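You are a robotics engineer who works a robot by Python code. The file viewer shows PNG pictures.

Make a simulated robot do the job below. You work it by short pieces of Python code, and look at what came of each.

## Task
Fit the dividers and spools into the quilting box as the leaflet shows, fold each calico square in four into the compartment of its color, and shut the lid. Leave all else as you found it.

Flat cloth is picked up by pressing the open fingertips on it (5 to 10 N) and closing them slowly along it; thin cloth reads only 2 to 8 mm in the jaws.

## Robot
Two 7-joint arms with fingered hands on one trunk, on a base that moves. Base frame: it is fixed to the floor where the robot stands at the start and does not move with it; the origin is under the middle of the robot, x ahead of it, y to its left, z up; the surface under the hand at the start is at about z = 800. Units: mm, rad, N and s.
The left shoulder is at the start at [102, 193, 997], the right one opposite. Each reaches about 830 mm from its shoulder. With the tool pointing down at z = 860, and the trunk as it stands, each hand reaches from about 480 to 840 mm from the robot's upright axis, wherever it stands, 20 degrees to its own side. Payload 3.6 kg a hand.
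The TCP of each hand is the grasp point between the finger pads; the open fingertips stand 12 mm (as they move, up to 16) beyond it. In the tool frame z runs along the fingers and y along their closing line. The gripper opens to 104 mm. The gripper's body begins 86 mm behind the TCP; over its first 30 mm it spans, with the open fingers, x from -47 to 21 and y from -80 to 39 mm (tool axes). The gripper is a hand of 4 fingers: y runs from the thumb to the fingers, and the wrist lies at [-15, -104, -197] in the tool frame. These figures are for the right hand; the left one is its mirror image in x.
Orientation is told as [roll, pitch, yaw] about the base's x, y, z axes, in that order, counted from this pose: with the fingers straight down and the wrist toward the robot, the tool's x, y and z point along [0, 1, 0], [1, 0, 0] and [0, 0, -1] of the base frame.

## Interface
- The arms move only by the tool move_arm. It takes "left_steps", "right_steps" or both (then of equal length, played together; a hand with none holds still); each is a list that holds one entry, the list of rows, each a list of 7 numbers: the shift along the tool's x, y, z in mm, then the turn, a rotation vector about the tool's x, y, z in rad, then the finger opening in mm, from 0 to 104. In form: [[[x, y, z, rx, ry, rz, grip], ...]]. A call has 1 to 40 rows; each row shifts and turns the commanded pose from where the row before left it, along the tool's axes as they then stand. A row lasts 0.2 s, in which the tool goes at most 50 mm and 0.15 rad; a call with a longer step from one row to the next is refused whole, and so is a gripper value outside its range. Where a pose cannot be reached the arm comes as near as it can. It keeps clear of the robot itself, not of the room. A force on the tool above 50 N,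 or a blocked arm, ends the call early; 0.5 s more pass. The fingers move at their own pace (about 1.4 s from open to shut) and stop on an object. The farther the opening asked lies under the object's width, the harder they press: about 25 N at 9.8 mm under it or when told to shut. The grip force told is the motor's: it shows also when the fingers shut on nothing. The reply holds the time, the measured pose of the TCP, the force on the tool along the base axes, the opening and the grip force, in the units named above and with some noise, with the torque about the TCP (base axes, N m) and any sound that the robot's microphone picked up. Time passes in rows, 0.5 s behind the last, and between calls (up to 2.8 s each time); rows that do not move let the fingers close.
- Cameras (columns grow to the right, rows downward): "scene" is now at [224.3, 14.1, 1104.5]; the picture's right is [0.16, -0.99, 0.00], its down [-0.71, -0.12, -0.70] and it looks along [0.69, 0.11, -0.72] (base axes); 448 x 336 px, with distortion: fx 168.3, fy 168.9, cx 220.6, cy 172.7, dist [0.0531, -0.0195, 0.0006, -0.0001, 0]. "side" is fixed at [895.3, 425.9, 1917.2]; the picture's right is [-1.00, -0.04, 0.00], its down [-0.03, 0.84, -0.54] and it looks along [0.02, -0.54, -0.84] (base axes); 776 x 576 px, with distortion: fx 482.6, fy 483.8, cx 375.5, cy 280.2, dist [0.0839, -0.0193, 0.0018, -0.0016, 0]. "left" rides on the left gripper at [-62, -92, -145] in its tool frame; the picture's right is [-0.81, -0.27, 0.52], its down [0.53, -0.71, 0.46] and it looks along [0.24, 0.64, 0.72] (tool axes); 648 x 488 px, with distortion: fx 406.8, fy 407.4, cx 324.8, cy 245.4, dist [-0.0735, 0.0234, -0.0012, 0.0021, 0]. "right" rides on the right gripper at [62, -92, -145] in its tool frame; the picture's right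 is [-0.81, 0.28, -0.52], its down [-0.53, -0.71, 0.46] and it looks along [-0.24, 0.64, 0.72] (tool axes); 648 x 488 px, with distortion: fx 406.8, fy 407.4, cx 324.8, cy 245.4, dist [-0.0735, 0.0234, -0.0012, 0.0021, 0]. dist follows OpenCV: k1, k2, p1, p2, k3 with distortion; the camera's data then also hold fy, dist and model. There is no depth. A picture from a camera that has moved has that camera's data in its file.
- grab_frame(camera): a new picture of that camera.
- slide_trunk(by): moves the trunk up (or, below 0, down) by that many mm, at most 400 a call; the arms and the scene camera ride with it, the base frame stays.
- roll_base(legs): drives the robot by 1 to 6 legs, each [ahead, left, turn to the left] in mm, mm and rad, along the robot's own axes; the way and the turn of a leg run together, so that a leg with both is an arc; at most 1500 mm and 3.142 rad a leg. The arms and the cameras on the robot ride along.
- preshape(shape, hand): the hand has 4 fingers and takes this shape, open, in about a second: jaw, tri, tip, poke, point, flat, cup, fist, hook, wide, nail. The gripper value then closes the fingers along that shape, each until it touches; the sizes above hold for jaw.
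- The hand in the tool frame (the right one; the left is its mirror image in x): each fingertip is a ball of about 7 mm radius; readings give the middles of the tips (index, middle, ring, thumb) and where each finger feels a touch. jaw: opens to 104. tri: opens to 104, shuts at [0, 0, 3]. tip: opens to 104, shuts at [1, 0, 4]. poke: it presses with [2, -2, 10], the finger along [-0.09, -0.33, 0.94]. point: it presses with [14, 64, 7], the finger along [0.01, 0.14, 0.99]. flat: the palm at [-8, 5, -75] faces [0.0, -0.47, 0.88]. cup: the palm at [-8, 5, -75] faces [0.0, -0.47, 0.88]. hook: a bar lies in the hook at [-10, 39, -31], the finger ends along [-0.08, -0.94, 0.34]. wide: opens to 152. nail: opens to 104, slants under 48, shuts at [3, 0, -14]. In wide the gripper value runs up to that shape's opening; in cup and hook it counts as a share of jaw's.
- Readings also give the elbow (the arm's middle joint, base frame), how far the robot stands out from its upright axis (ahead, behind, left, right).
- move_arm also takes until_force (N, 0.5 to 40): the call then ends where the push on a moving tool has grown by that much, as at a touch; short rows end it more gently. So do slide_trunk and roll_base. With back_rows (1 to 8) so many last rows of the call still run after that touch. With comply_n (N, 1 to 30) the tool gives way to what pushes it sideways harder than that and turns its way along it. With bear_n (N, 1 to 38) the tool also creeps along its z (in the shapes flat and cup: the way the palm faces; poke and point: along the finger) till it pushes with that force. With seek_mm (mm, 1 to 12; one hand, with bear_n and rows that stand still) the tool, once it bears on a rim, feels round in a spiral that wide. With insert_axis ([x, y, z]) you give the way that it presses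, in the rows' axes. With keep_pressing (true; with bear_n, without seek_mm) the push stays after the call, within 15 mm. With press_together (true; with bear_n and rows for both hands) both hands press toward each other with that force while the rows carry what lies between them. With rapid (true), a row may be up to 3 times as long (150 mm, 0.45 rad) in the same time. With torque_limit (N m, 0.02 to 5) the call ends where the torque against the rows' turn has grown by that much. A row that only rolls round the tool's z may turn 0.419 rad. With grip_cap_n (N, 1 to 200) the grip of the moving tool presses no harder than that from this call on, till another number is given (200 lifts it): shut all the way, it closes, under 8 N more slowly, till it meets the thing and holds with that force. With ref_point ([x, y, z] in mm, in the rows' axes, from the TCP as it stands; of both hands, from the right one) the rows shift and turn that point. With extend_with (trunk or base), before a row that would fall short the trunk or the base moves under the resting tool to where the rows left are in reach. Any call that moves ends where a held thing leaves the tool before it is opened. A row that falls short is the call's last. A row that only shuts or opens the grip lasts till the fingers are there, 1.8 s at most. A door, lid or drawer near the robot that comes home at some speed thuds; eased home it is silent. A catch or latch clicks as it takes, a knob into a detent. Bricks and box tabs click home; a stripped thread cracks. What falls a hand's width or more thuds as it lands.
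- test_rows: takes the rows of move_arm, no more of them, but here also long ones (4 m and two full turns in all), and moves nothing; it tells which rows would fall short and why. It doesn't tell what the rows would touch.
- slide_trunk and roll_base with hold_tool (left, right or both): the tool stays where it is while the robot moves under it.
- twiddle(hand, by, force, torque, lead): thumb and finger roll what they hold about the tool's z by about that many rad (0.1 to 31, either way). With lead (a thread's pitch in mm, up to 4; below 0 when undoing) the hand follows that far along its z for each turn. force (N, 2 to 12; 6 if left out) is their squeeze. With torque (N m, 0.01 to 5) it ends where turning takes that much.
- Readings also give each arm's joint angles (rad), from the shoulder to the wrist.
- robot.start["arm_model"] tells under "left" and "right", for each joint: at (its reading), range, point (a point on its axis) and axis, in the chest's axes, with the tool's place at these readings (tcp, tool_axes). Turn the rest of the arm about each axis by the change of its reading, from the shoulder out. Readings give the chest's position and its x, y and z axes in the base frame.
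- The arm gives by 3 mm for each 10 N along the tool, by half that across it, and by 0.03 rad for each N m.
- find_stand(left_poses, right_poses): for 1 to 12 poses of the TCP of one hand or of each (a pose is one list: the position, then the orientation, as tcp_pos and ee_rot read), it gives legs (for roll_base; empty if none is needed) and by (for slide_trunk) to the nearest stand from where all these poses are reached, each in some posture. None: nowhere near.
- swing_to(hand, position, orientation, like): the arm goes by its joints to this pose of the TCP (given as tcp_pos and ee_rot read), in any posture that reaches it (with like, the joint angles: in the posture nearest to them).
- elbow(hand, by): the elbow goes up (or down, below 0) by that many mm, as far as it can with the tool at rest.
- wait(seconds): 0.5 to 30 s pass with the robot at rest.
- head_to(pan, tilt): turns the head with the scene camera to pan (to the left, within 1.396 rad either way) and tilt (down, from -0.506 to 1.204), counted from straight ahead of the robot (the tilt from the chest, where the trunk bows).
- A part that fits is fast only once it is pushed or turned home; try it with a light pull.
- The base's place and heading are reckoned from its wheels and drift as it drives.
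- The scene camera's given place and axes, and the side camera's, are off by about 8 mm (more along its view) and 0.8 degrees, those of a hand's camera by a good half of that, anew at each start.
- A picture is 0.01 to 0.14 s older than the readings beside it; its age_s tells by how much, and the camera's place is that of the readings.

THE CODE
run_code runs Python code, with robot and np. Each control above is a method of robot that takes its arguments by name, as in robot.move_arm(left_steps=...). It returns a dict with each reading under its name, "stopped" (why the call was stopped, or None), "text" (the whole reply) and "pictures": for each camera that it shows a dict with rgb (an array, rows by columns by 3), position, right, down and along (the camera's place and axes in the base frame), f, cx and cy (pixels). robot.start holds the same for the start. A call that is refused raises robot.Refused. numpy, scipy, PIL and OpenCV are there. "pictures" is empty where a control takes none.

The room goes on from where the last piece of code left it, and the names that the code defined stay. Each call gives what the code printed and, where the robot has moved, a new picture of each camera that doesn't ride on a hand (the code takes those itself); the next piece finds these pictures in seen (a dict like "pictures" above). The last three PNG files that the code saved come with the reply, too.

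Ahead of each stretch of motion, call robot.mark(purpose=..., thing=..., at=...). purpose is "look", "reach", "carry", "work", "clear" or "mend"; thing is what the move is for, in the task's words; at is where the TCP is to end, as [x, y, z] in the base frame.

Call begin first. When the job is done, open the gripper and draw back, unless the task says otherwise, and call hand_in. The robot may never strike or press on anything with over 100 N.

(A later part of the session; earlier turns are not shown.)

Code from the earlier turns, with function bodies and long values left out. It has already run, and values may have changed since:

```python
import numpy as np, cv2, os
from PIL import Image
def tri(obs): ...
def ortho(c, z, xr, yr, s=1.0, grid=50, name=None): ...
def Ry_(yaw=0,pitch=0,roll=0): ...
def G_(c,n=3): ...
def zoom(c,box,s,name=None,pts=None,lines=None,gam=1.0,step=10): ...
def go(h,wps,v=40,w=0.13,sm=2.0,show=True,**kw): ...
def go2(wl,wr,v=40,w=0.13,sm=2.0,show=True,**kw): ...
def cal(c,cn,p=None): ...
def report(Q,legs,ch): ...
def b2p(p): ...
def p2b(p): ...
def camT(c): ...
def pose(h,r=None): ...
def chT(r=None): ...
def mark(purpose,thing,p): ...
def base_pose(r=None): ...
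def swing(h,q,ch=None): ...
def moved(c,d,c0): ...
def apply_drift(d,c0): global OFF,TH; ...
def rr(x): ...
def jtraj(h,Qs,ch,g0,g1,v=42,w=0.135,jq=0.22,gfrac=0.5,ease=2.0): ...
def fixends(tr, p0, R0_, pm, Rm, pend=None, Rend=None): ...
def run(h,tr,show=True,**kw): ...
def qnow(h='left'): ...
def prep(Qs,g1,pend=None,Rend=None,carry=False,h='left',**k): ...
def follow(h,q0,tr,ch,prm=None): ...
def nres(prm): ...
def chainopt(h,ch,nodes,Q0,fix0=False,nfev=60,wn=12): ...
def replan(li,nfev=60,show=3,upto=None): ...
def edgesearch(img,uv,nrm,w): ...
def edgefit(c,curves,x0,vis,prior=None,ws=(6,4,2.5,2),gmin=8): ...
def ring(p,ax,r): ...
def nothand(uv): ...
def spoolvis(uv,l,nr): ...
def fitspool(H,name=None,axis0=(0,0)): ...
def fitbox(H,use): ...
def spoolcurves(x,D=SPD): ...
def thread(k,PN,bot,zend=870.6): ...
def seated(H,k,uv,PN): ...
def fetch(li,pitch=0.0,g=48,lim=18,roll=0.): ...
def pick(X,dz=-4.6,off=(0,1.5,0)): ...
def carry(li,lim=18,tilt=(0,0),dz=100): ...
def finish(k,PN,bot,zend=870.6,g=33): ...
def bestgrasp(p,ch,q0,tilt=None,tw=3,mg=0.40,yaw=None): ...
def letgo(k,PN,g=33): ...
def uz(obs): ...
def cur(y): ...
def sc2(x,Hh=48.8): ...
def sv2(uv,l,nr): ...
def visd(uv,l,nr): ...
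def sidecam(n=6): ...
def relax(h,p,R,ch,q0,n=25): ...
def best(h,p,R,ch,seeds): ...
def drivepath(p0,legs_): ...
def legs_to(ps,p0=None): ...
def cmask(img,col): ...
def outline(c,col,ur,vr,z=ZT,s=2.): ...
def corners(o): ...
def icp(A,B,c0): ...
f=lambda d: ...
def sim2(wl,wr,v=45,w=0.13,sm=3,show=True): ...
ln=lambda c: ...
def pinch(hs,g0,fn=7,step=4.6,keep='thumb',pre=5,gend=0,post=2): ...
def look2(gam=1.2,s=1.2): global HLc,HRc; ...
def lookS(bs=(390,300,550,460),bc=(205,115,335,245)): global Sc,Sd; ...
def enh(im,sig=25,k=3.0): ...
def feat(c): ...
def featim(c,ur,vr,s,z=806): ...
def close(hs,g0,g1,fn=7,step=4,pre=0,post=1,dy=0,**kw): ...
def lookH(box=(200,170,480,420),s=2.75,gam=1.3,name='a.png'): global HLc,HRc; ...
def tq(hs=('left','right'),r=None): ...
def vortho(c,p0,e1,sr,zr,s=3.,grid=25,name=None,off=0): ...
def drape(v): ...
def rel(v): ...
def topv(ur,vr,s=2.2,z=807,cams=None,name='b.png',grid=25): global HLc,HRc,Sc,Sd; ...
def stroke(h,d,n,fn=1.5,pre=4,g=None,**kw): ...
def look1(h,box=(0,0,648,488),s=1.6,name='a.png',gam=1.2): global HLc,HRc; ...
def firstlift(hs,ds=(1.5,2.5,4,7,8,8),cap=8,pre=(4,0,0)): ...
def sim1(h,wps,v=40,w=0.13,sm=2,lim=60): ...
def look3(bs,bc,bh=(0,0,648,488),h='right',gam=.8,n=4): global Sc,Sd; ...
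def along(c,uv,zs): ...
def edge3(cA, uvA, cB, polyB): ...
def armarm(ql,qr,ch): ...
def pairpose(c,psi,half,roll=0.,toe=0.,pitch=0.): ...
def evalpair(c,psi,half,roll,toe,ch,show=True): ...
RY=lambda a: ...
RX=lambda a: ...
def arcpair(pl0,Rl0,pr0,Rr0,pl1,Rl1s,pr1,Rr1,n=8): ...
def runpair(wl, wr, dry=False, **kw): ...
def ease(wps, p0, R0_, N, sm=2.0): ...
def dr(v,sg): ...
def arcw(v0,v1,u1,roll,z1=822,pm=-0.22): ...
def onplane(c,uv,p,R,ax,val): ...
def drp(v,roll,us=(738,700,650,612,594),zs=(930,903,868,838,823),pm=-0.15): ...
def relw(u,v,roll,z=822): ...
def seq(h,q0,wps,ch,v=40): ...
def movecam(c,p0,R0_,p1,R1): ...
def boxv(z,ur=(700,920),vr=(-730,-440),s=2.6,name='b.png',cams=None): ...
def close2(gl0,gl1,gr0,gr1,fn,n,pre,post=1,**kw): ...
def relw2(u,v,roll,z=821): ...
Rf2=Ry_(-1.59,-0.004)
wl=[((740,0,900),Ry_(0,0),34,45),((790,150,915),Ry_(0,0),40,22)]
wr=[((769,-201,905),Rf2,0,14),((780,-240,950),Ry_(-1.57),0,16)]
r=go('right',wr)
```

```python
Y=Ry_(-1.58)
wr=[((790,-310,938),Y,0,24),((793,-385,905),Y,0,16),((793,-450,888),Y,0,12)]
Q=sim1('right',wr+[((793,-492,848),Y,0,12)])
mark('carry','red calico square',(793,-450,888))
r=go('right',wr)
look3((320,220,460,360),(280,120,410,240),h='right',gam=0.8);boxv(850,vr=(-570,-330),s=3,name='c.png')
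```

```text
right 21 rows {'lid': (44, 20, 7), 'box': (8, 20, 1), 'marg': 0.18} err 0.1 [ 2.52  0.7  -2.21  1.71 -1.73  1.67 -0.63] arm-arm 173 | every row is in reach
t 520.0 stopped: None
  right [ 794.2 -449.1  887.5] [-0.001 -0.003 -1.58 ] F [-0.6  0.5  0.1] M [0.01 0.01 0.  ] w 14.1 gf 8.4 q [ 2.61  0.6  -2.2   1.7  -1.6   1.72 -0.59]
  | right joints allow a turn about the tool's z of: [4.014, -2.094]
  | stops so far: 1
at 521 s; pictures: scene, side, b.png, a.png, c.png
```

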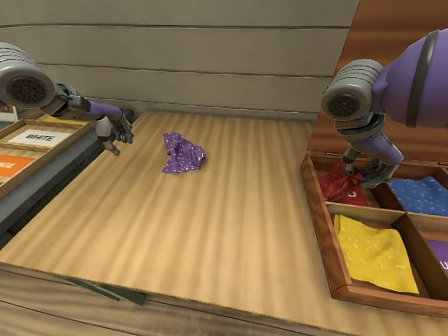

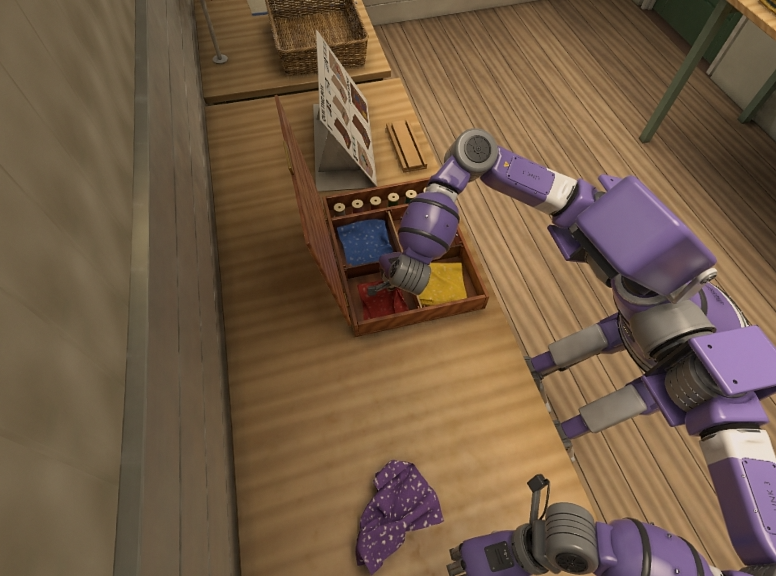

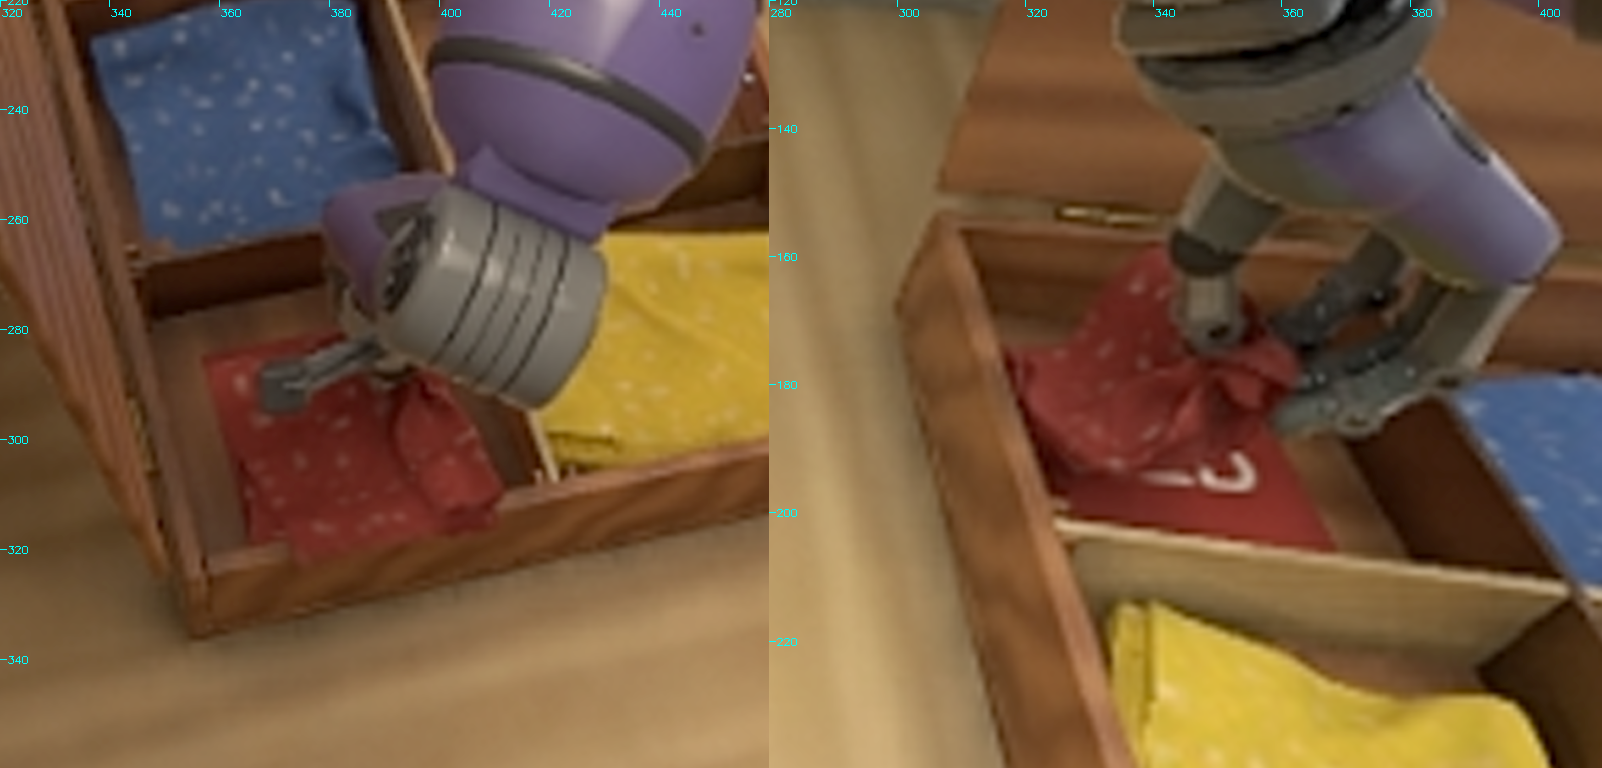

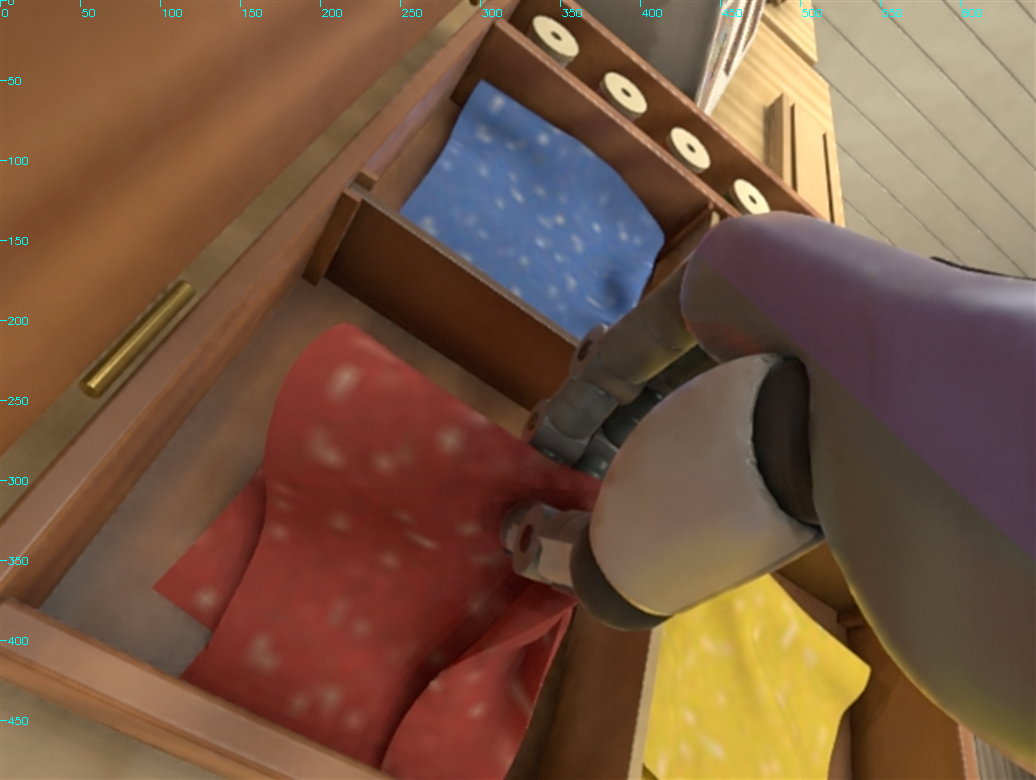

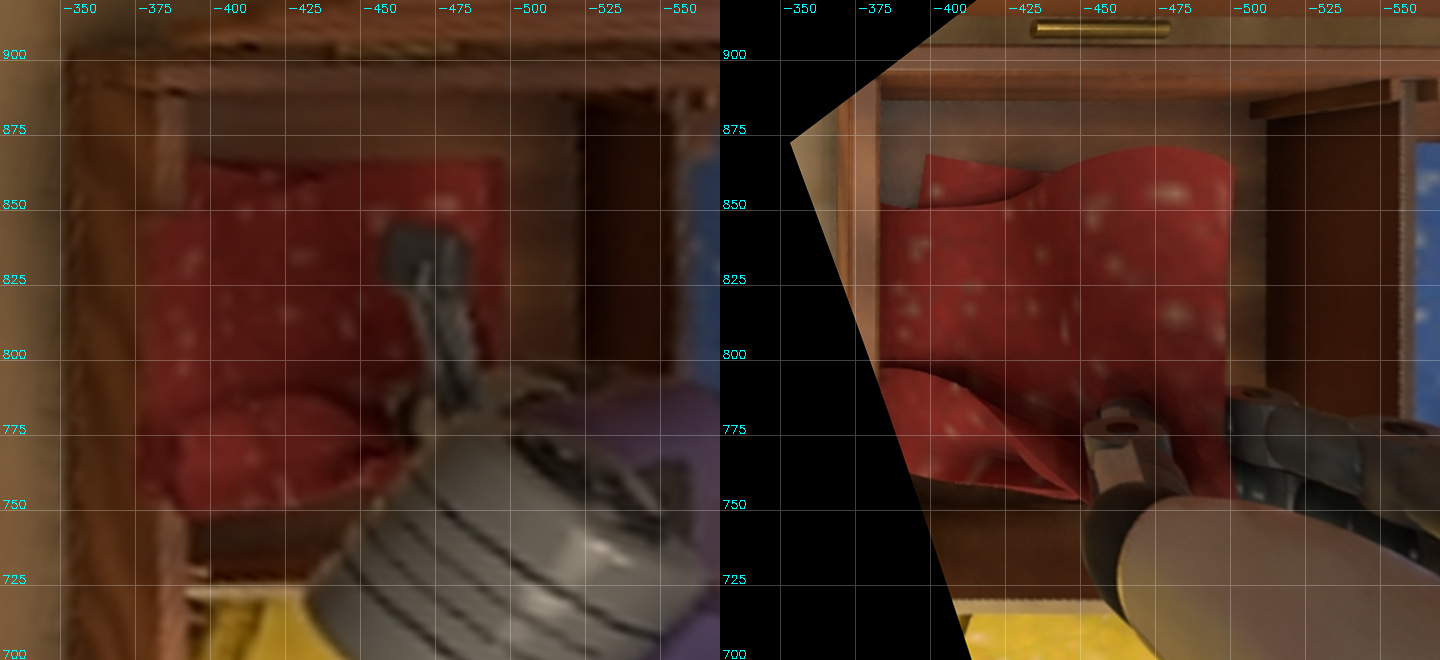

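```python
mark('carry','red calico square',(793,-493,850))
wr=[((793,-479,872),Y,0,10),((793,-493,850),Y,0,8)]
r=go('right',wr,until_force=4)
look3((320,220,460,360),(280,120,410,240),h='right',gam=0.8);boxv(828,vr=(-570,-330),s=3,name='c.png')
```

```text
t 523.9 stopped: None
  right [ 794.5 -491.9  850. ] [-0.003 -0.005 -1.58 ] F [-0.7  0.2 -0.3] M [-0.    0.02 -0.02] w 14.1 gf 8.6 q [ 2.52  0.7  -2.22  1.71 -1.72  1.67 -0.63]
  | right joints allow a turn about the tool's z of: [4.014, -1.92]
  | stops so far: 1
at 524 s; pictures: scene, side, b.png, a.png, c.png
```

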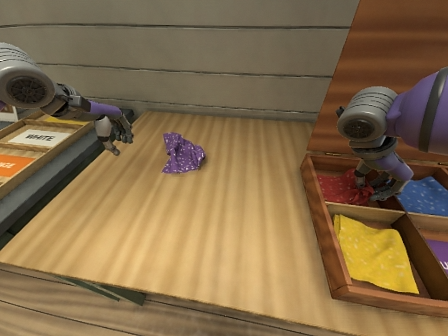

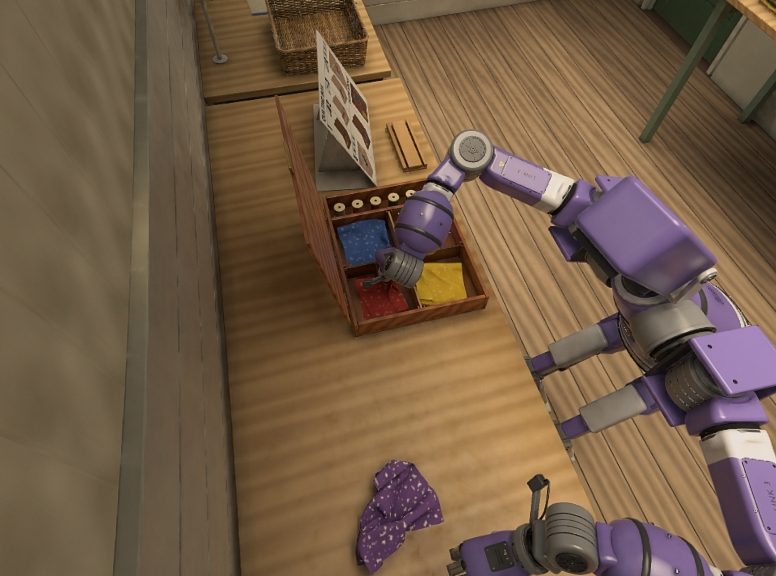

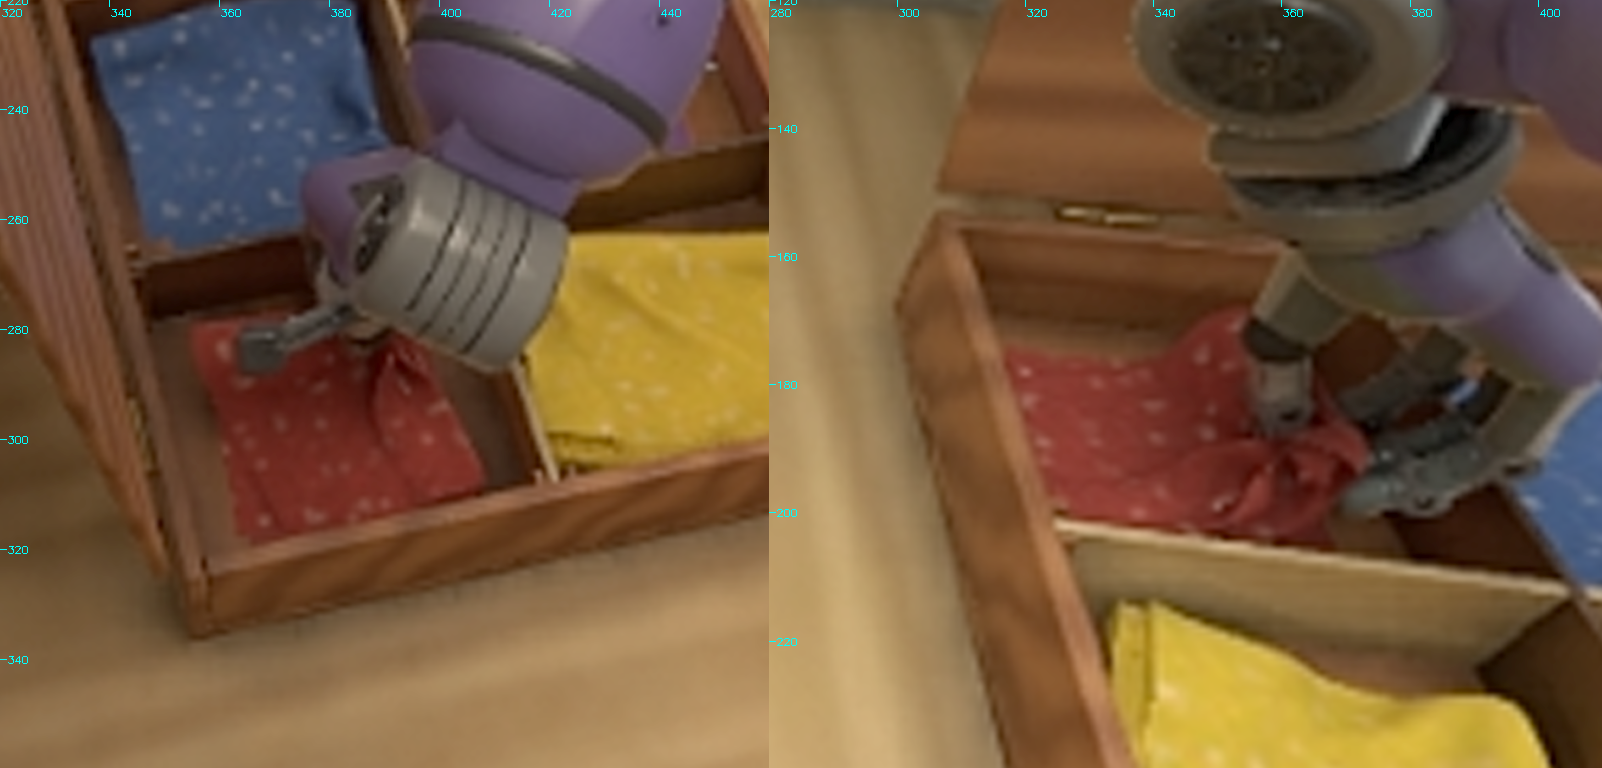

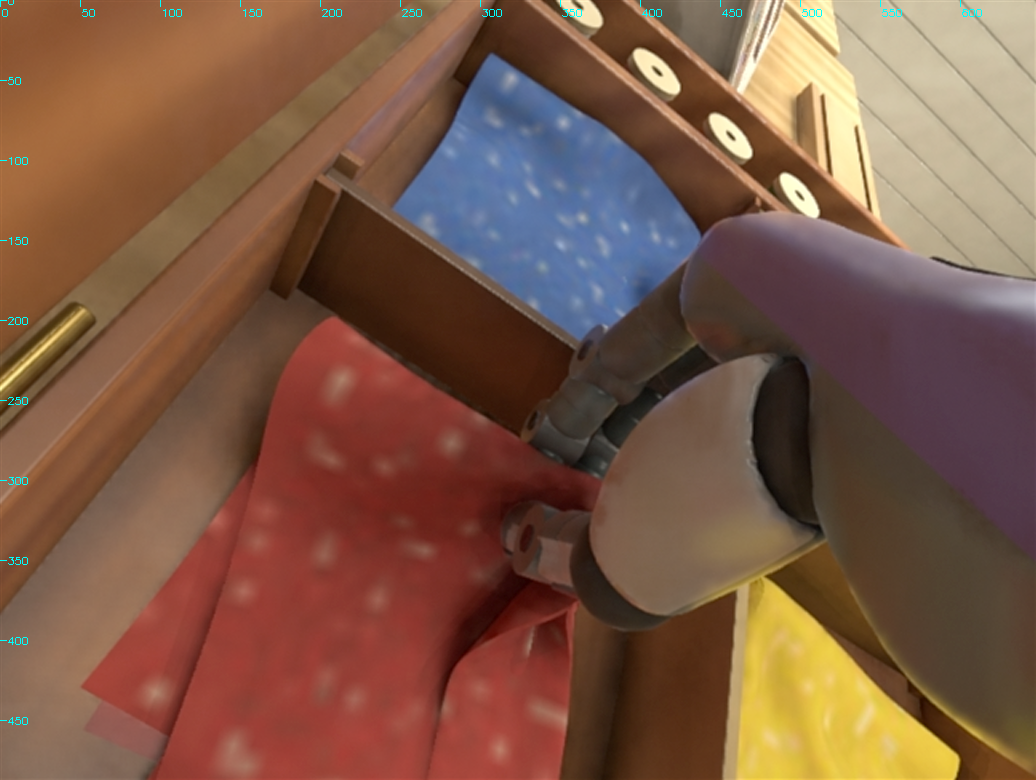

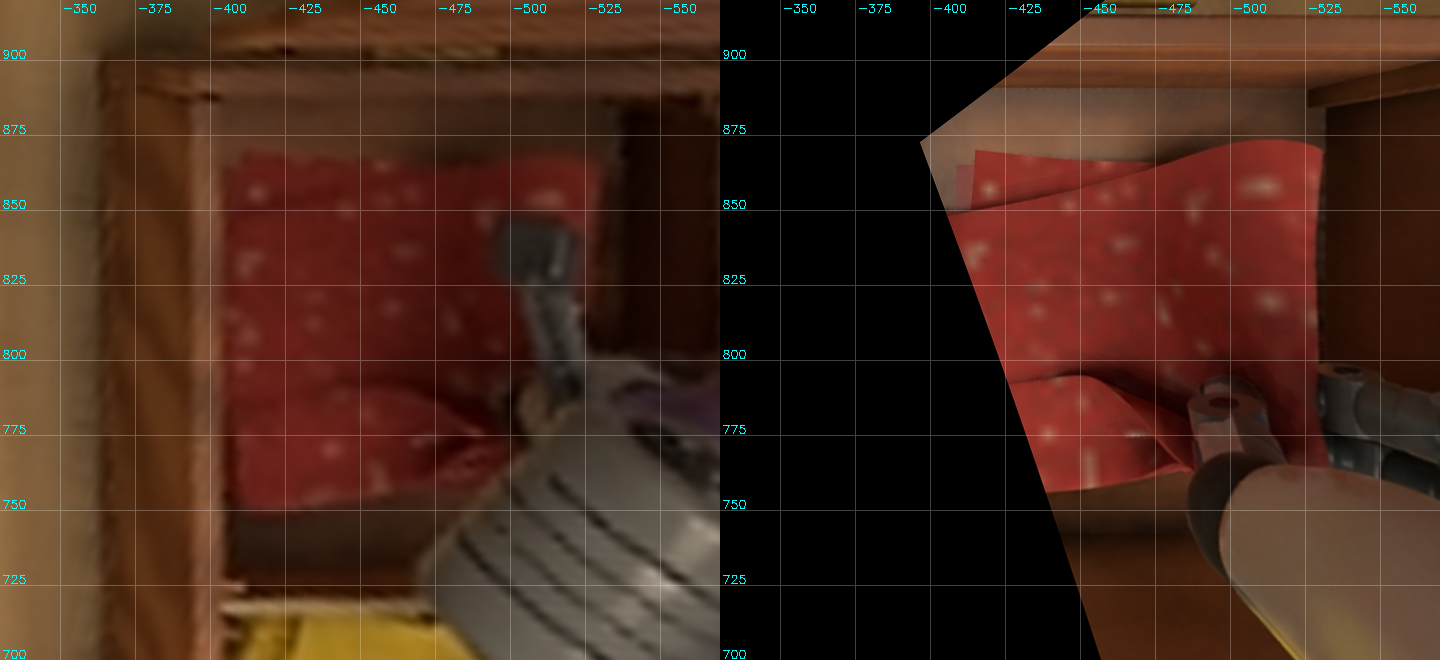

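```python
mark('clear','red calico square',(793,-470,925))
wr=[((793,-493,852),None,24,0.8),((793,-492,858),None,32,3),((793,-494,887),None,32,12),((793,-470,925),None,24,24)]
r=go('right',wr)
look3((320,220,460,360),(280,120,410,240),h='right',gam=0.7);boxv(828,vr=(-570,-330),s=3,name='c.png')
```

```text
t 527.0 stopped: None
  right [ 793.2 -469.6  926.1] [-0.001 -0.003 -1.58 ] F [-0.2  0.1  0.4] M [-0.03  0.01 -0.01] w 27.3 gf 0.4 q [ 2.64  0.67 -2.13  1.7  -1.62  1.81 -0.67]
  | right joints allow a turn about the tool's z of: [3.665, -2.094]
  | stops so far: 1
at 527 s; pictures: scene, side, b.png, a.png, c.png
```

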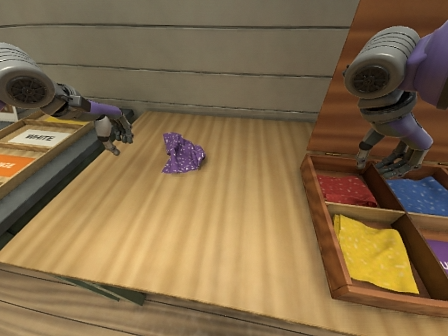

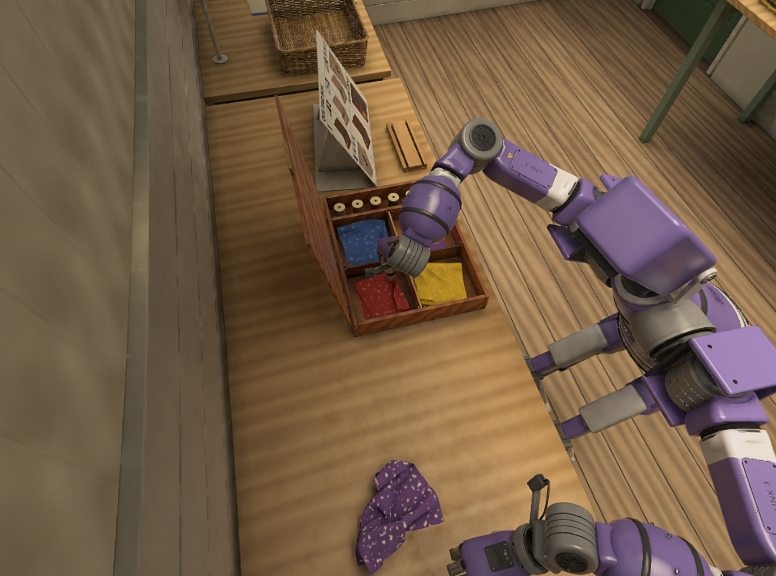

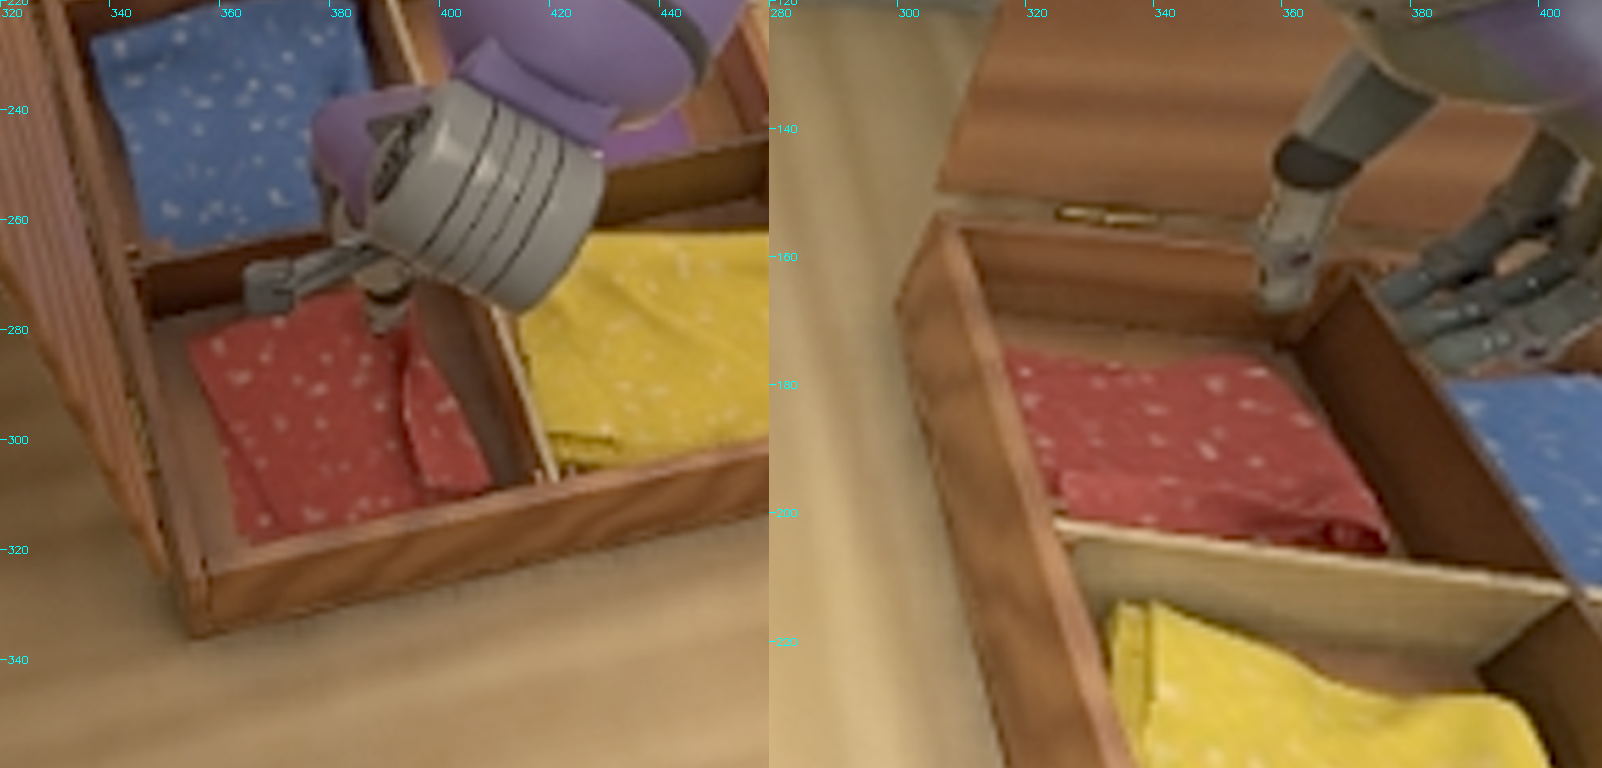

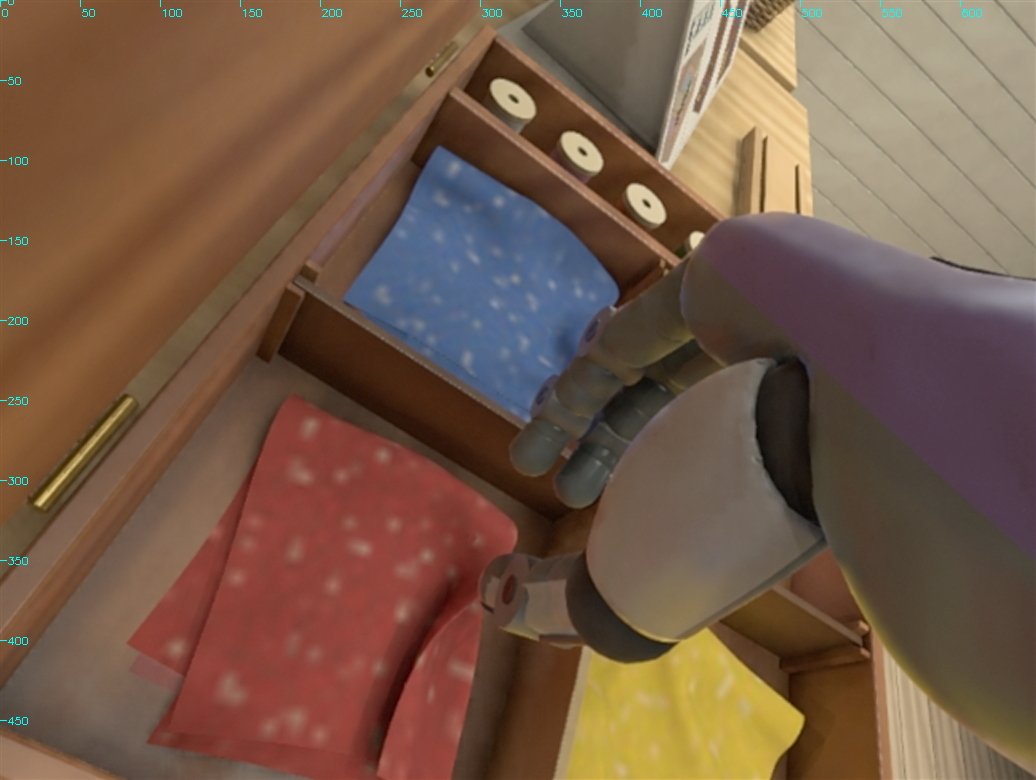

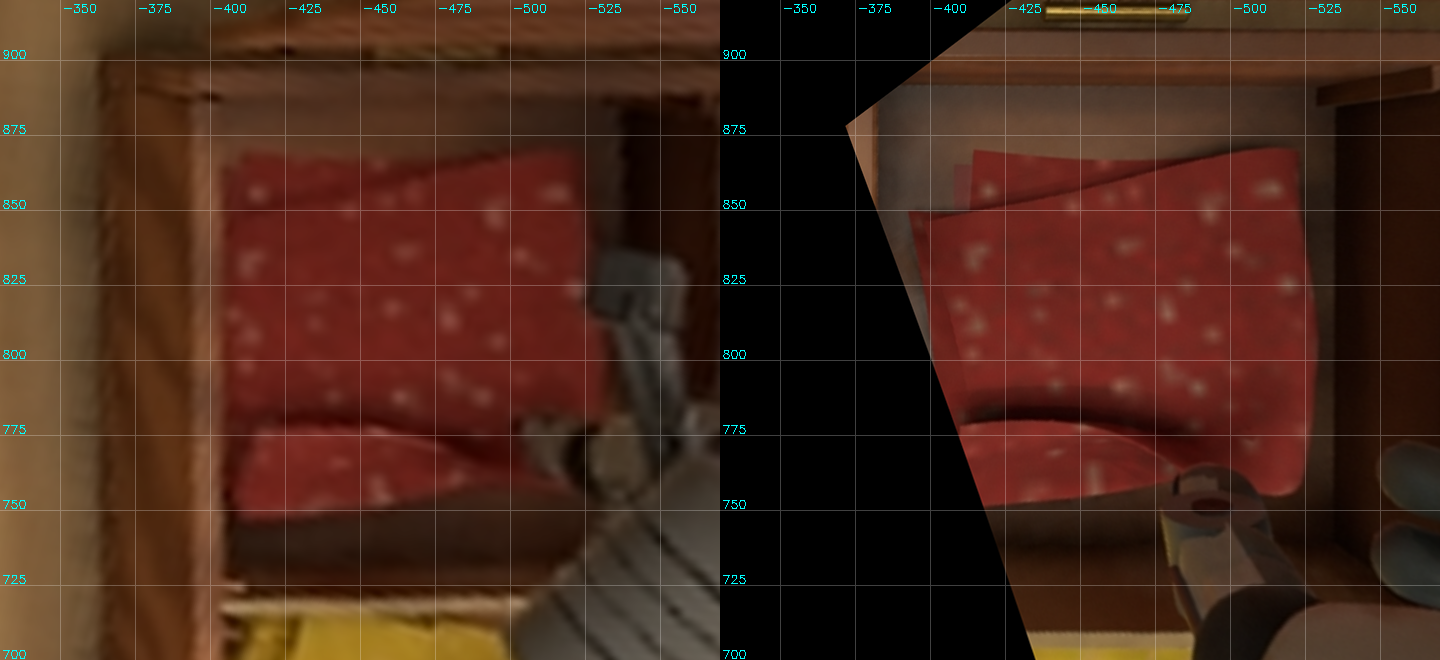

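```python
Sc=cal(G_('scene',8),'scene');Sd=sidecam(8);HRc=cal(G_('right',3),'right')
a=zoom(Sc,(310,165,390,215),11,step=5,gam=.6);b=zoom(Sd,(350,265,420,325),550/60+.01,step=5,gam=.6)
Image.fromarray(np.concatenate([a[:550],b[:550]],1)).save('b.png')
zoom(HRc,(200,340,340,488),6,'a.png',step=10,gam=.6);
```

```text
at 527 s; pictures: b.png, a.png
```

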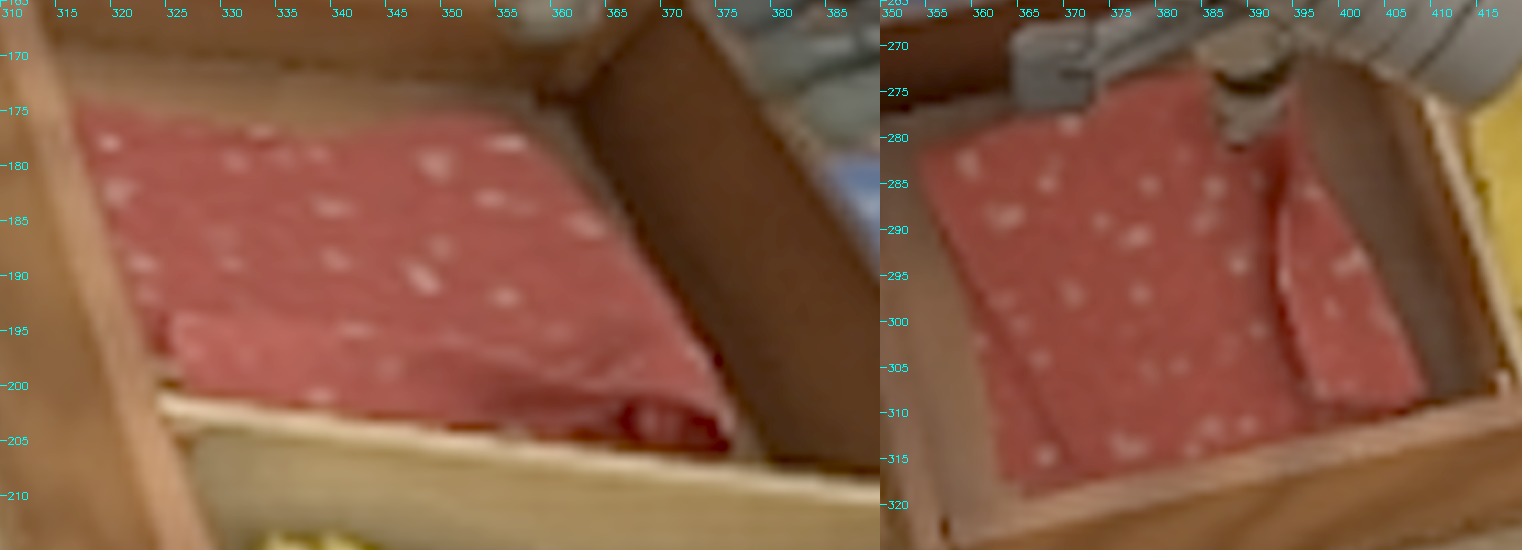

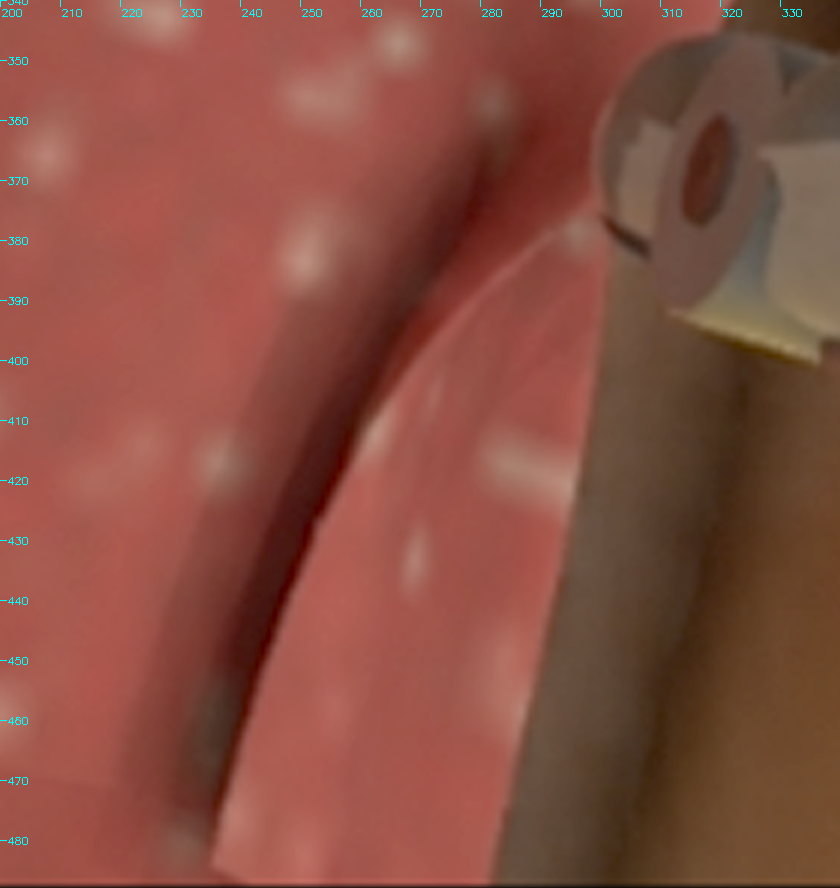

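```python
for n,ob in dict(lipend=[(HRc,[235.5,484]),(Sc,[325.5,193.5])],lipend2=[(Sd,[397,308.5]),(Sc,[325.5,193.5])],lipmid=[(HRc,[262,412]),(Sc,[342,195])],flat=[(Sd,[378,290.5]),(Sc,[348.5,190])],flat2=[(Sd,[364,288.5]),(Sc,[349.5,180])],C=[(HRc,[322,335]),(Sc,[375,201])]).items():
    q,res=tri(ob);print(n,q.round(),res)
```

```text
lipend [ 779. -411.  831.] [1.1 1.1]
lipend2 [ 779. -413.  830.] [0.9 0.9]
lipmid [ 779. -450.  832.] [0.8 0.8]
flat [ 812. -485.  819.] [0.8 0.8]
flat2 [ 848. -497.  823.] [0.8 0.8]
C [ 762. -511.  844.] [2.2 2.2]
at 527 s; pictures: none, as the robot has not moved
```

```python
Sd=sidecam(10);Sc=cal(G_('scene',10),'scene');HLc=cal(G_('left',4),'left')
a=zoom(Sd,(345,450,455,576),7,step=10,gam=.6);b=zoom(Sc,(152,124,216,182),882/58+.01,step=10,gam=.6)
Image.fromarray(np.concatenate([a[:880],b[:880]],1)).save('b.png')
zoom(HLc,(300,40,648,380),3,'a.png',step=20,gam=.6);
```

```text
at 527 s; pictures: b.png, a.png
```

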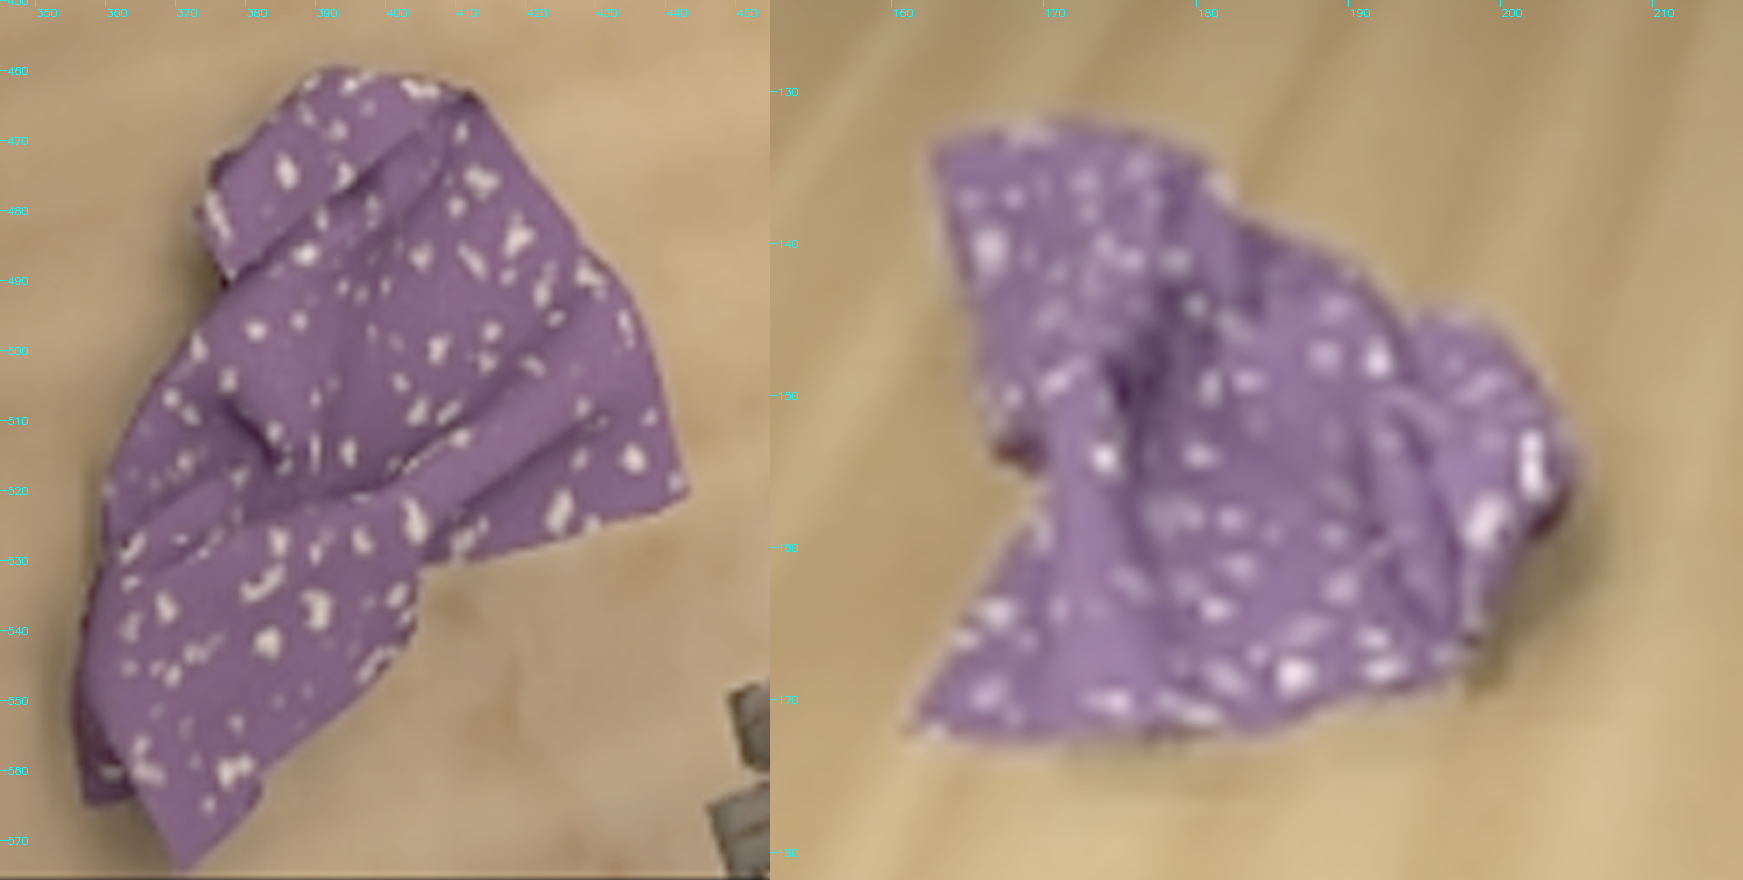

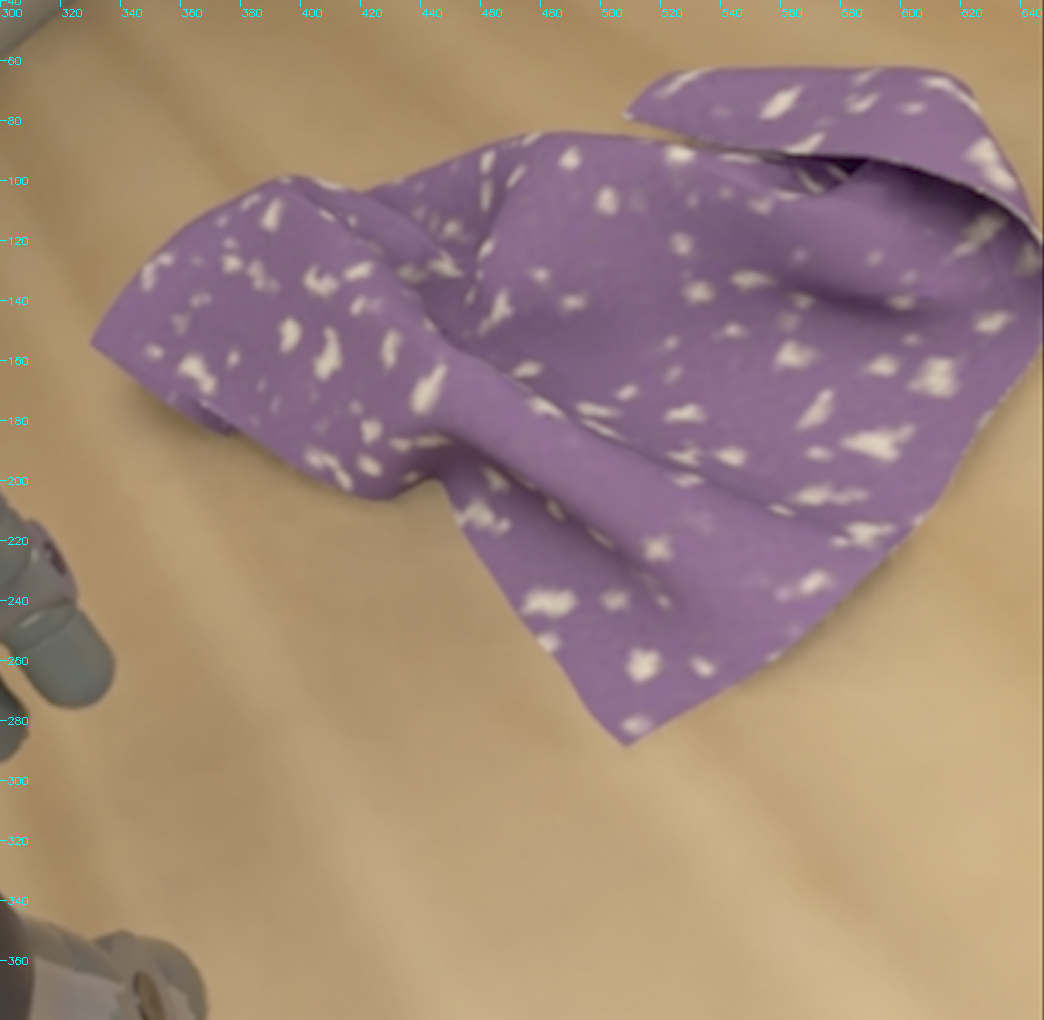

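```python
PP={}
for n,ob in dict(P1=[(HLc,[509,288]),(Sd,[443,520]),(Sc,[160.8,172.3])],P2=[(HLc,[330,154]),(Sd,[371,574.5]),(Sc,[162,133.8])],P3=[(HLc,[508,79]),(Sd,[378,490]),(Sc,[193.5,145.5])],
   s1=[(HLc,[366,164]),(Sd,[378,560]),(Sc,[166.3,140.5])],s2=[(HLc,[351,130]),(Sd,[365.5,559]),(Sc,[169,132.8])],s3=[(HLc,[409,158]),(Sd,[390,537])],s4=[(HLc,[396,151]),(Sd,[383,541.5])],e1=[(HLc,[411,196]),(Sd,[398.5,545])],s5=[(HLc,[443,169]),(Sd,[404,524.5]),(Sc,[174,154])],
   f1=[(HLc,[560,74]),(Sd,[386,474.5])],f2=[(HLc,[567,88]),(Sd,[394,475])],f3=[(HLc,[527,67]),(Sd,[376,481])],f4=[(HLc,[630,94]),(Sd,[405,463])],f5=[(HLc,[614,68]),(Sd,[395,462])],
   n1=[(HLc,[514,261]),(Sd,[435.5,515.5])],n2=[(HLc,[483,241]),(Sd,[425,522.5])],n3=[(HLc,[588,218]),(Sd,[429,489.5])]).items():
    q,res=tri(ob);PP[n]=q;print(n,q.round(),res)
ims=[ortho(Sd,820,(780,1030),(-90,150),3.5,25)]
Image.fromarray(ims[0]).save('b.png')
```

```text
P1 [810.  72. 806.] [1.2 2.1 2. ]
P2 [973. 127. 841.] [0.4 1.2 1.1]
P3 [928.  -8. 837.] [1.9 0.9 2.2]
s1 [955. 107. 825.] [0.4 1.  0.8]
s2 [978. 102. 845.] [0.9 1.  0.3]
s3 [924.  77. 834.] [0.7 0.7]
s4 [939.  81. 833.] [1.1 1.1]
e1 [910.  91. 813.] [0.2 0.2]
s5 [895.  60. 823.] [9.3 3.8 7.6]
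f1 [905. -32. 839.] [1.3 1.3]
f2 [890. -26. 841.] [1.7 1.7]
f3 [928. -24. 838.] [1.9 1.9]
f4 [861. -44. 839.] [1.1 1.1]
f5 [881. -51. 842.] [1.2 1.2]
n1 [824.  60. 809.] [1. 1.]
n2 [848.  67. 808.] [1.4 1.4]
n3 [823.  11. 810.] [1.2 1.2]
at 527 s; pictures: b.png
```

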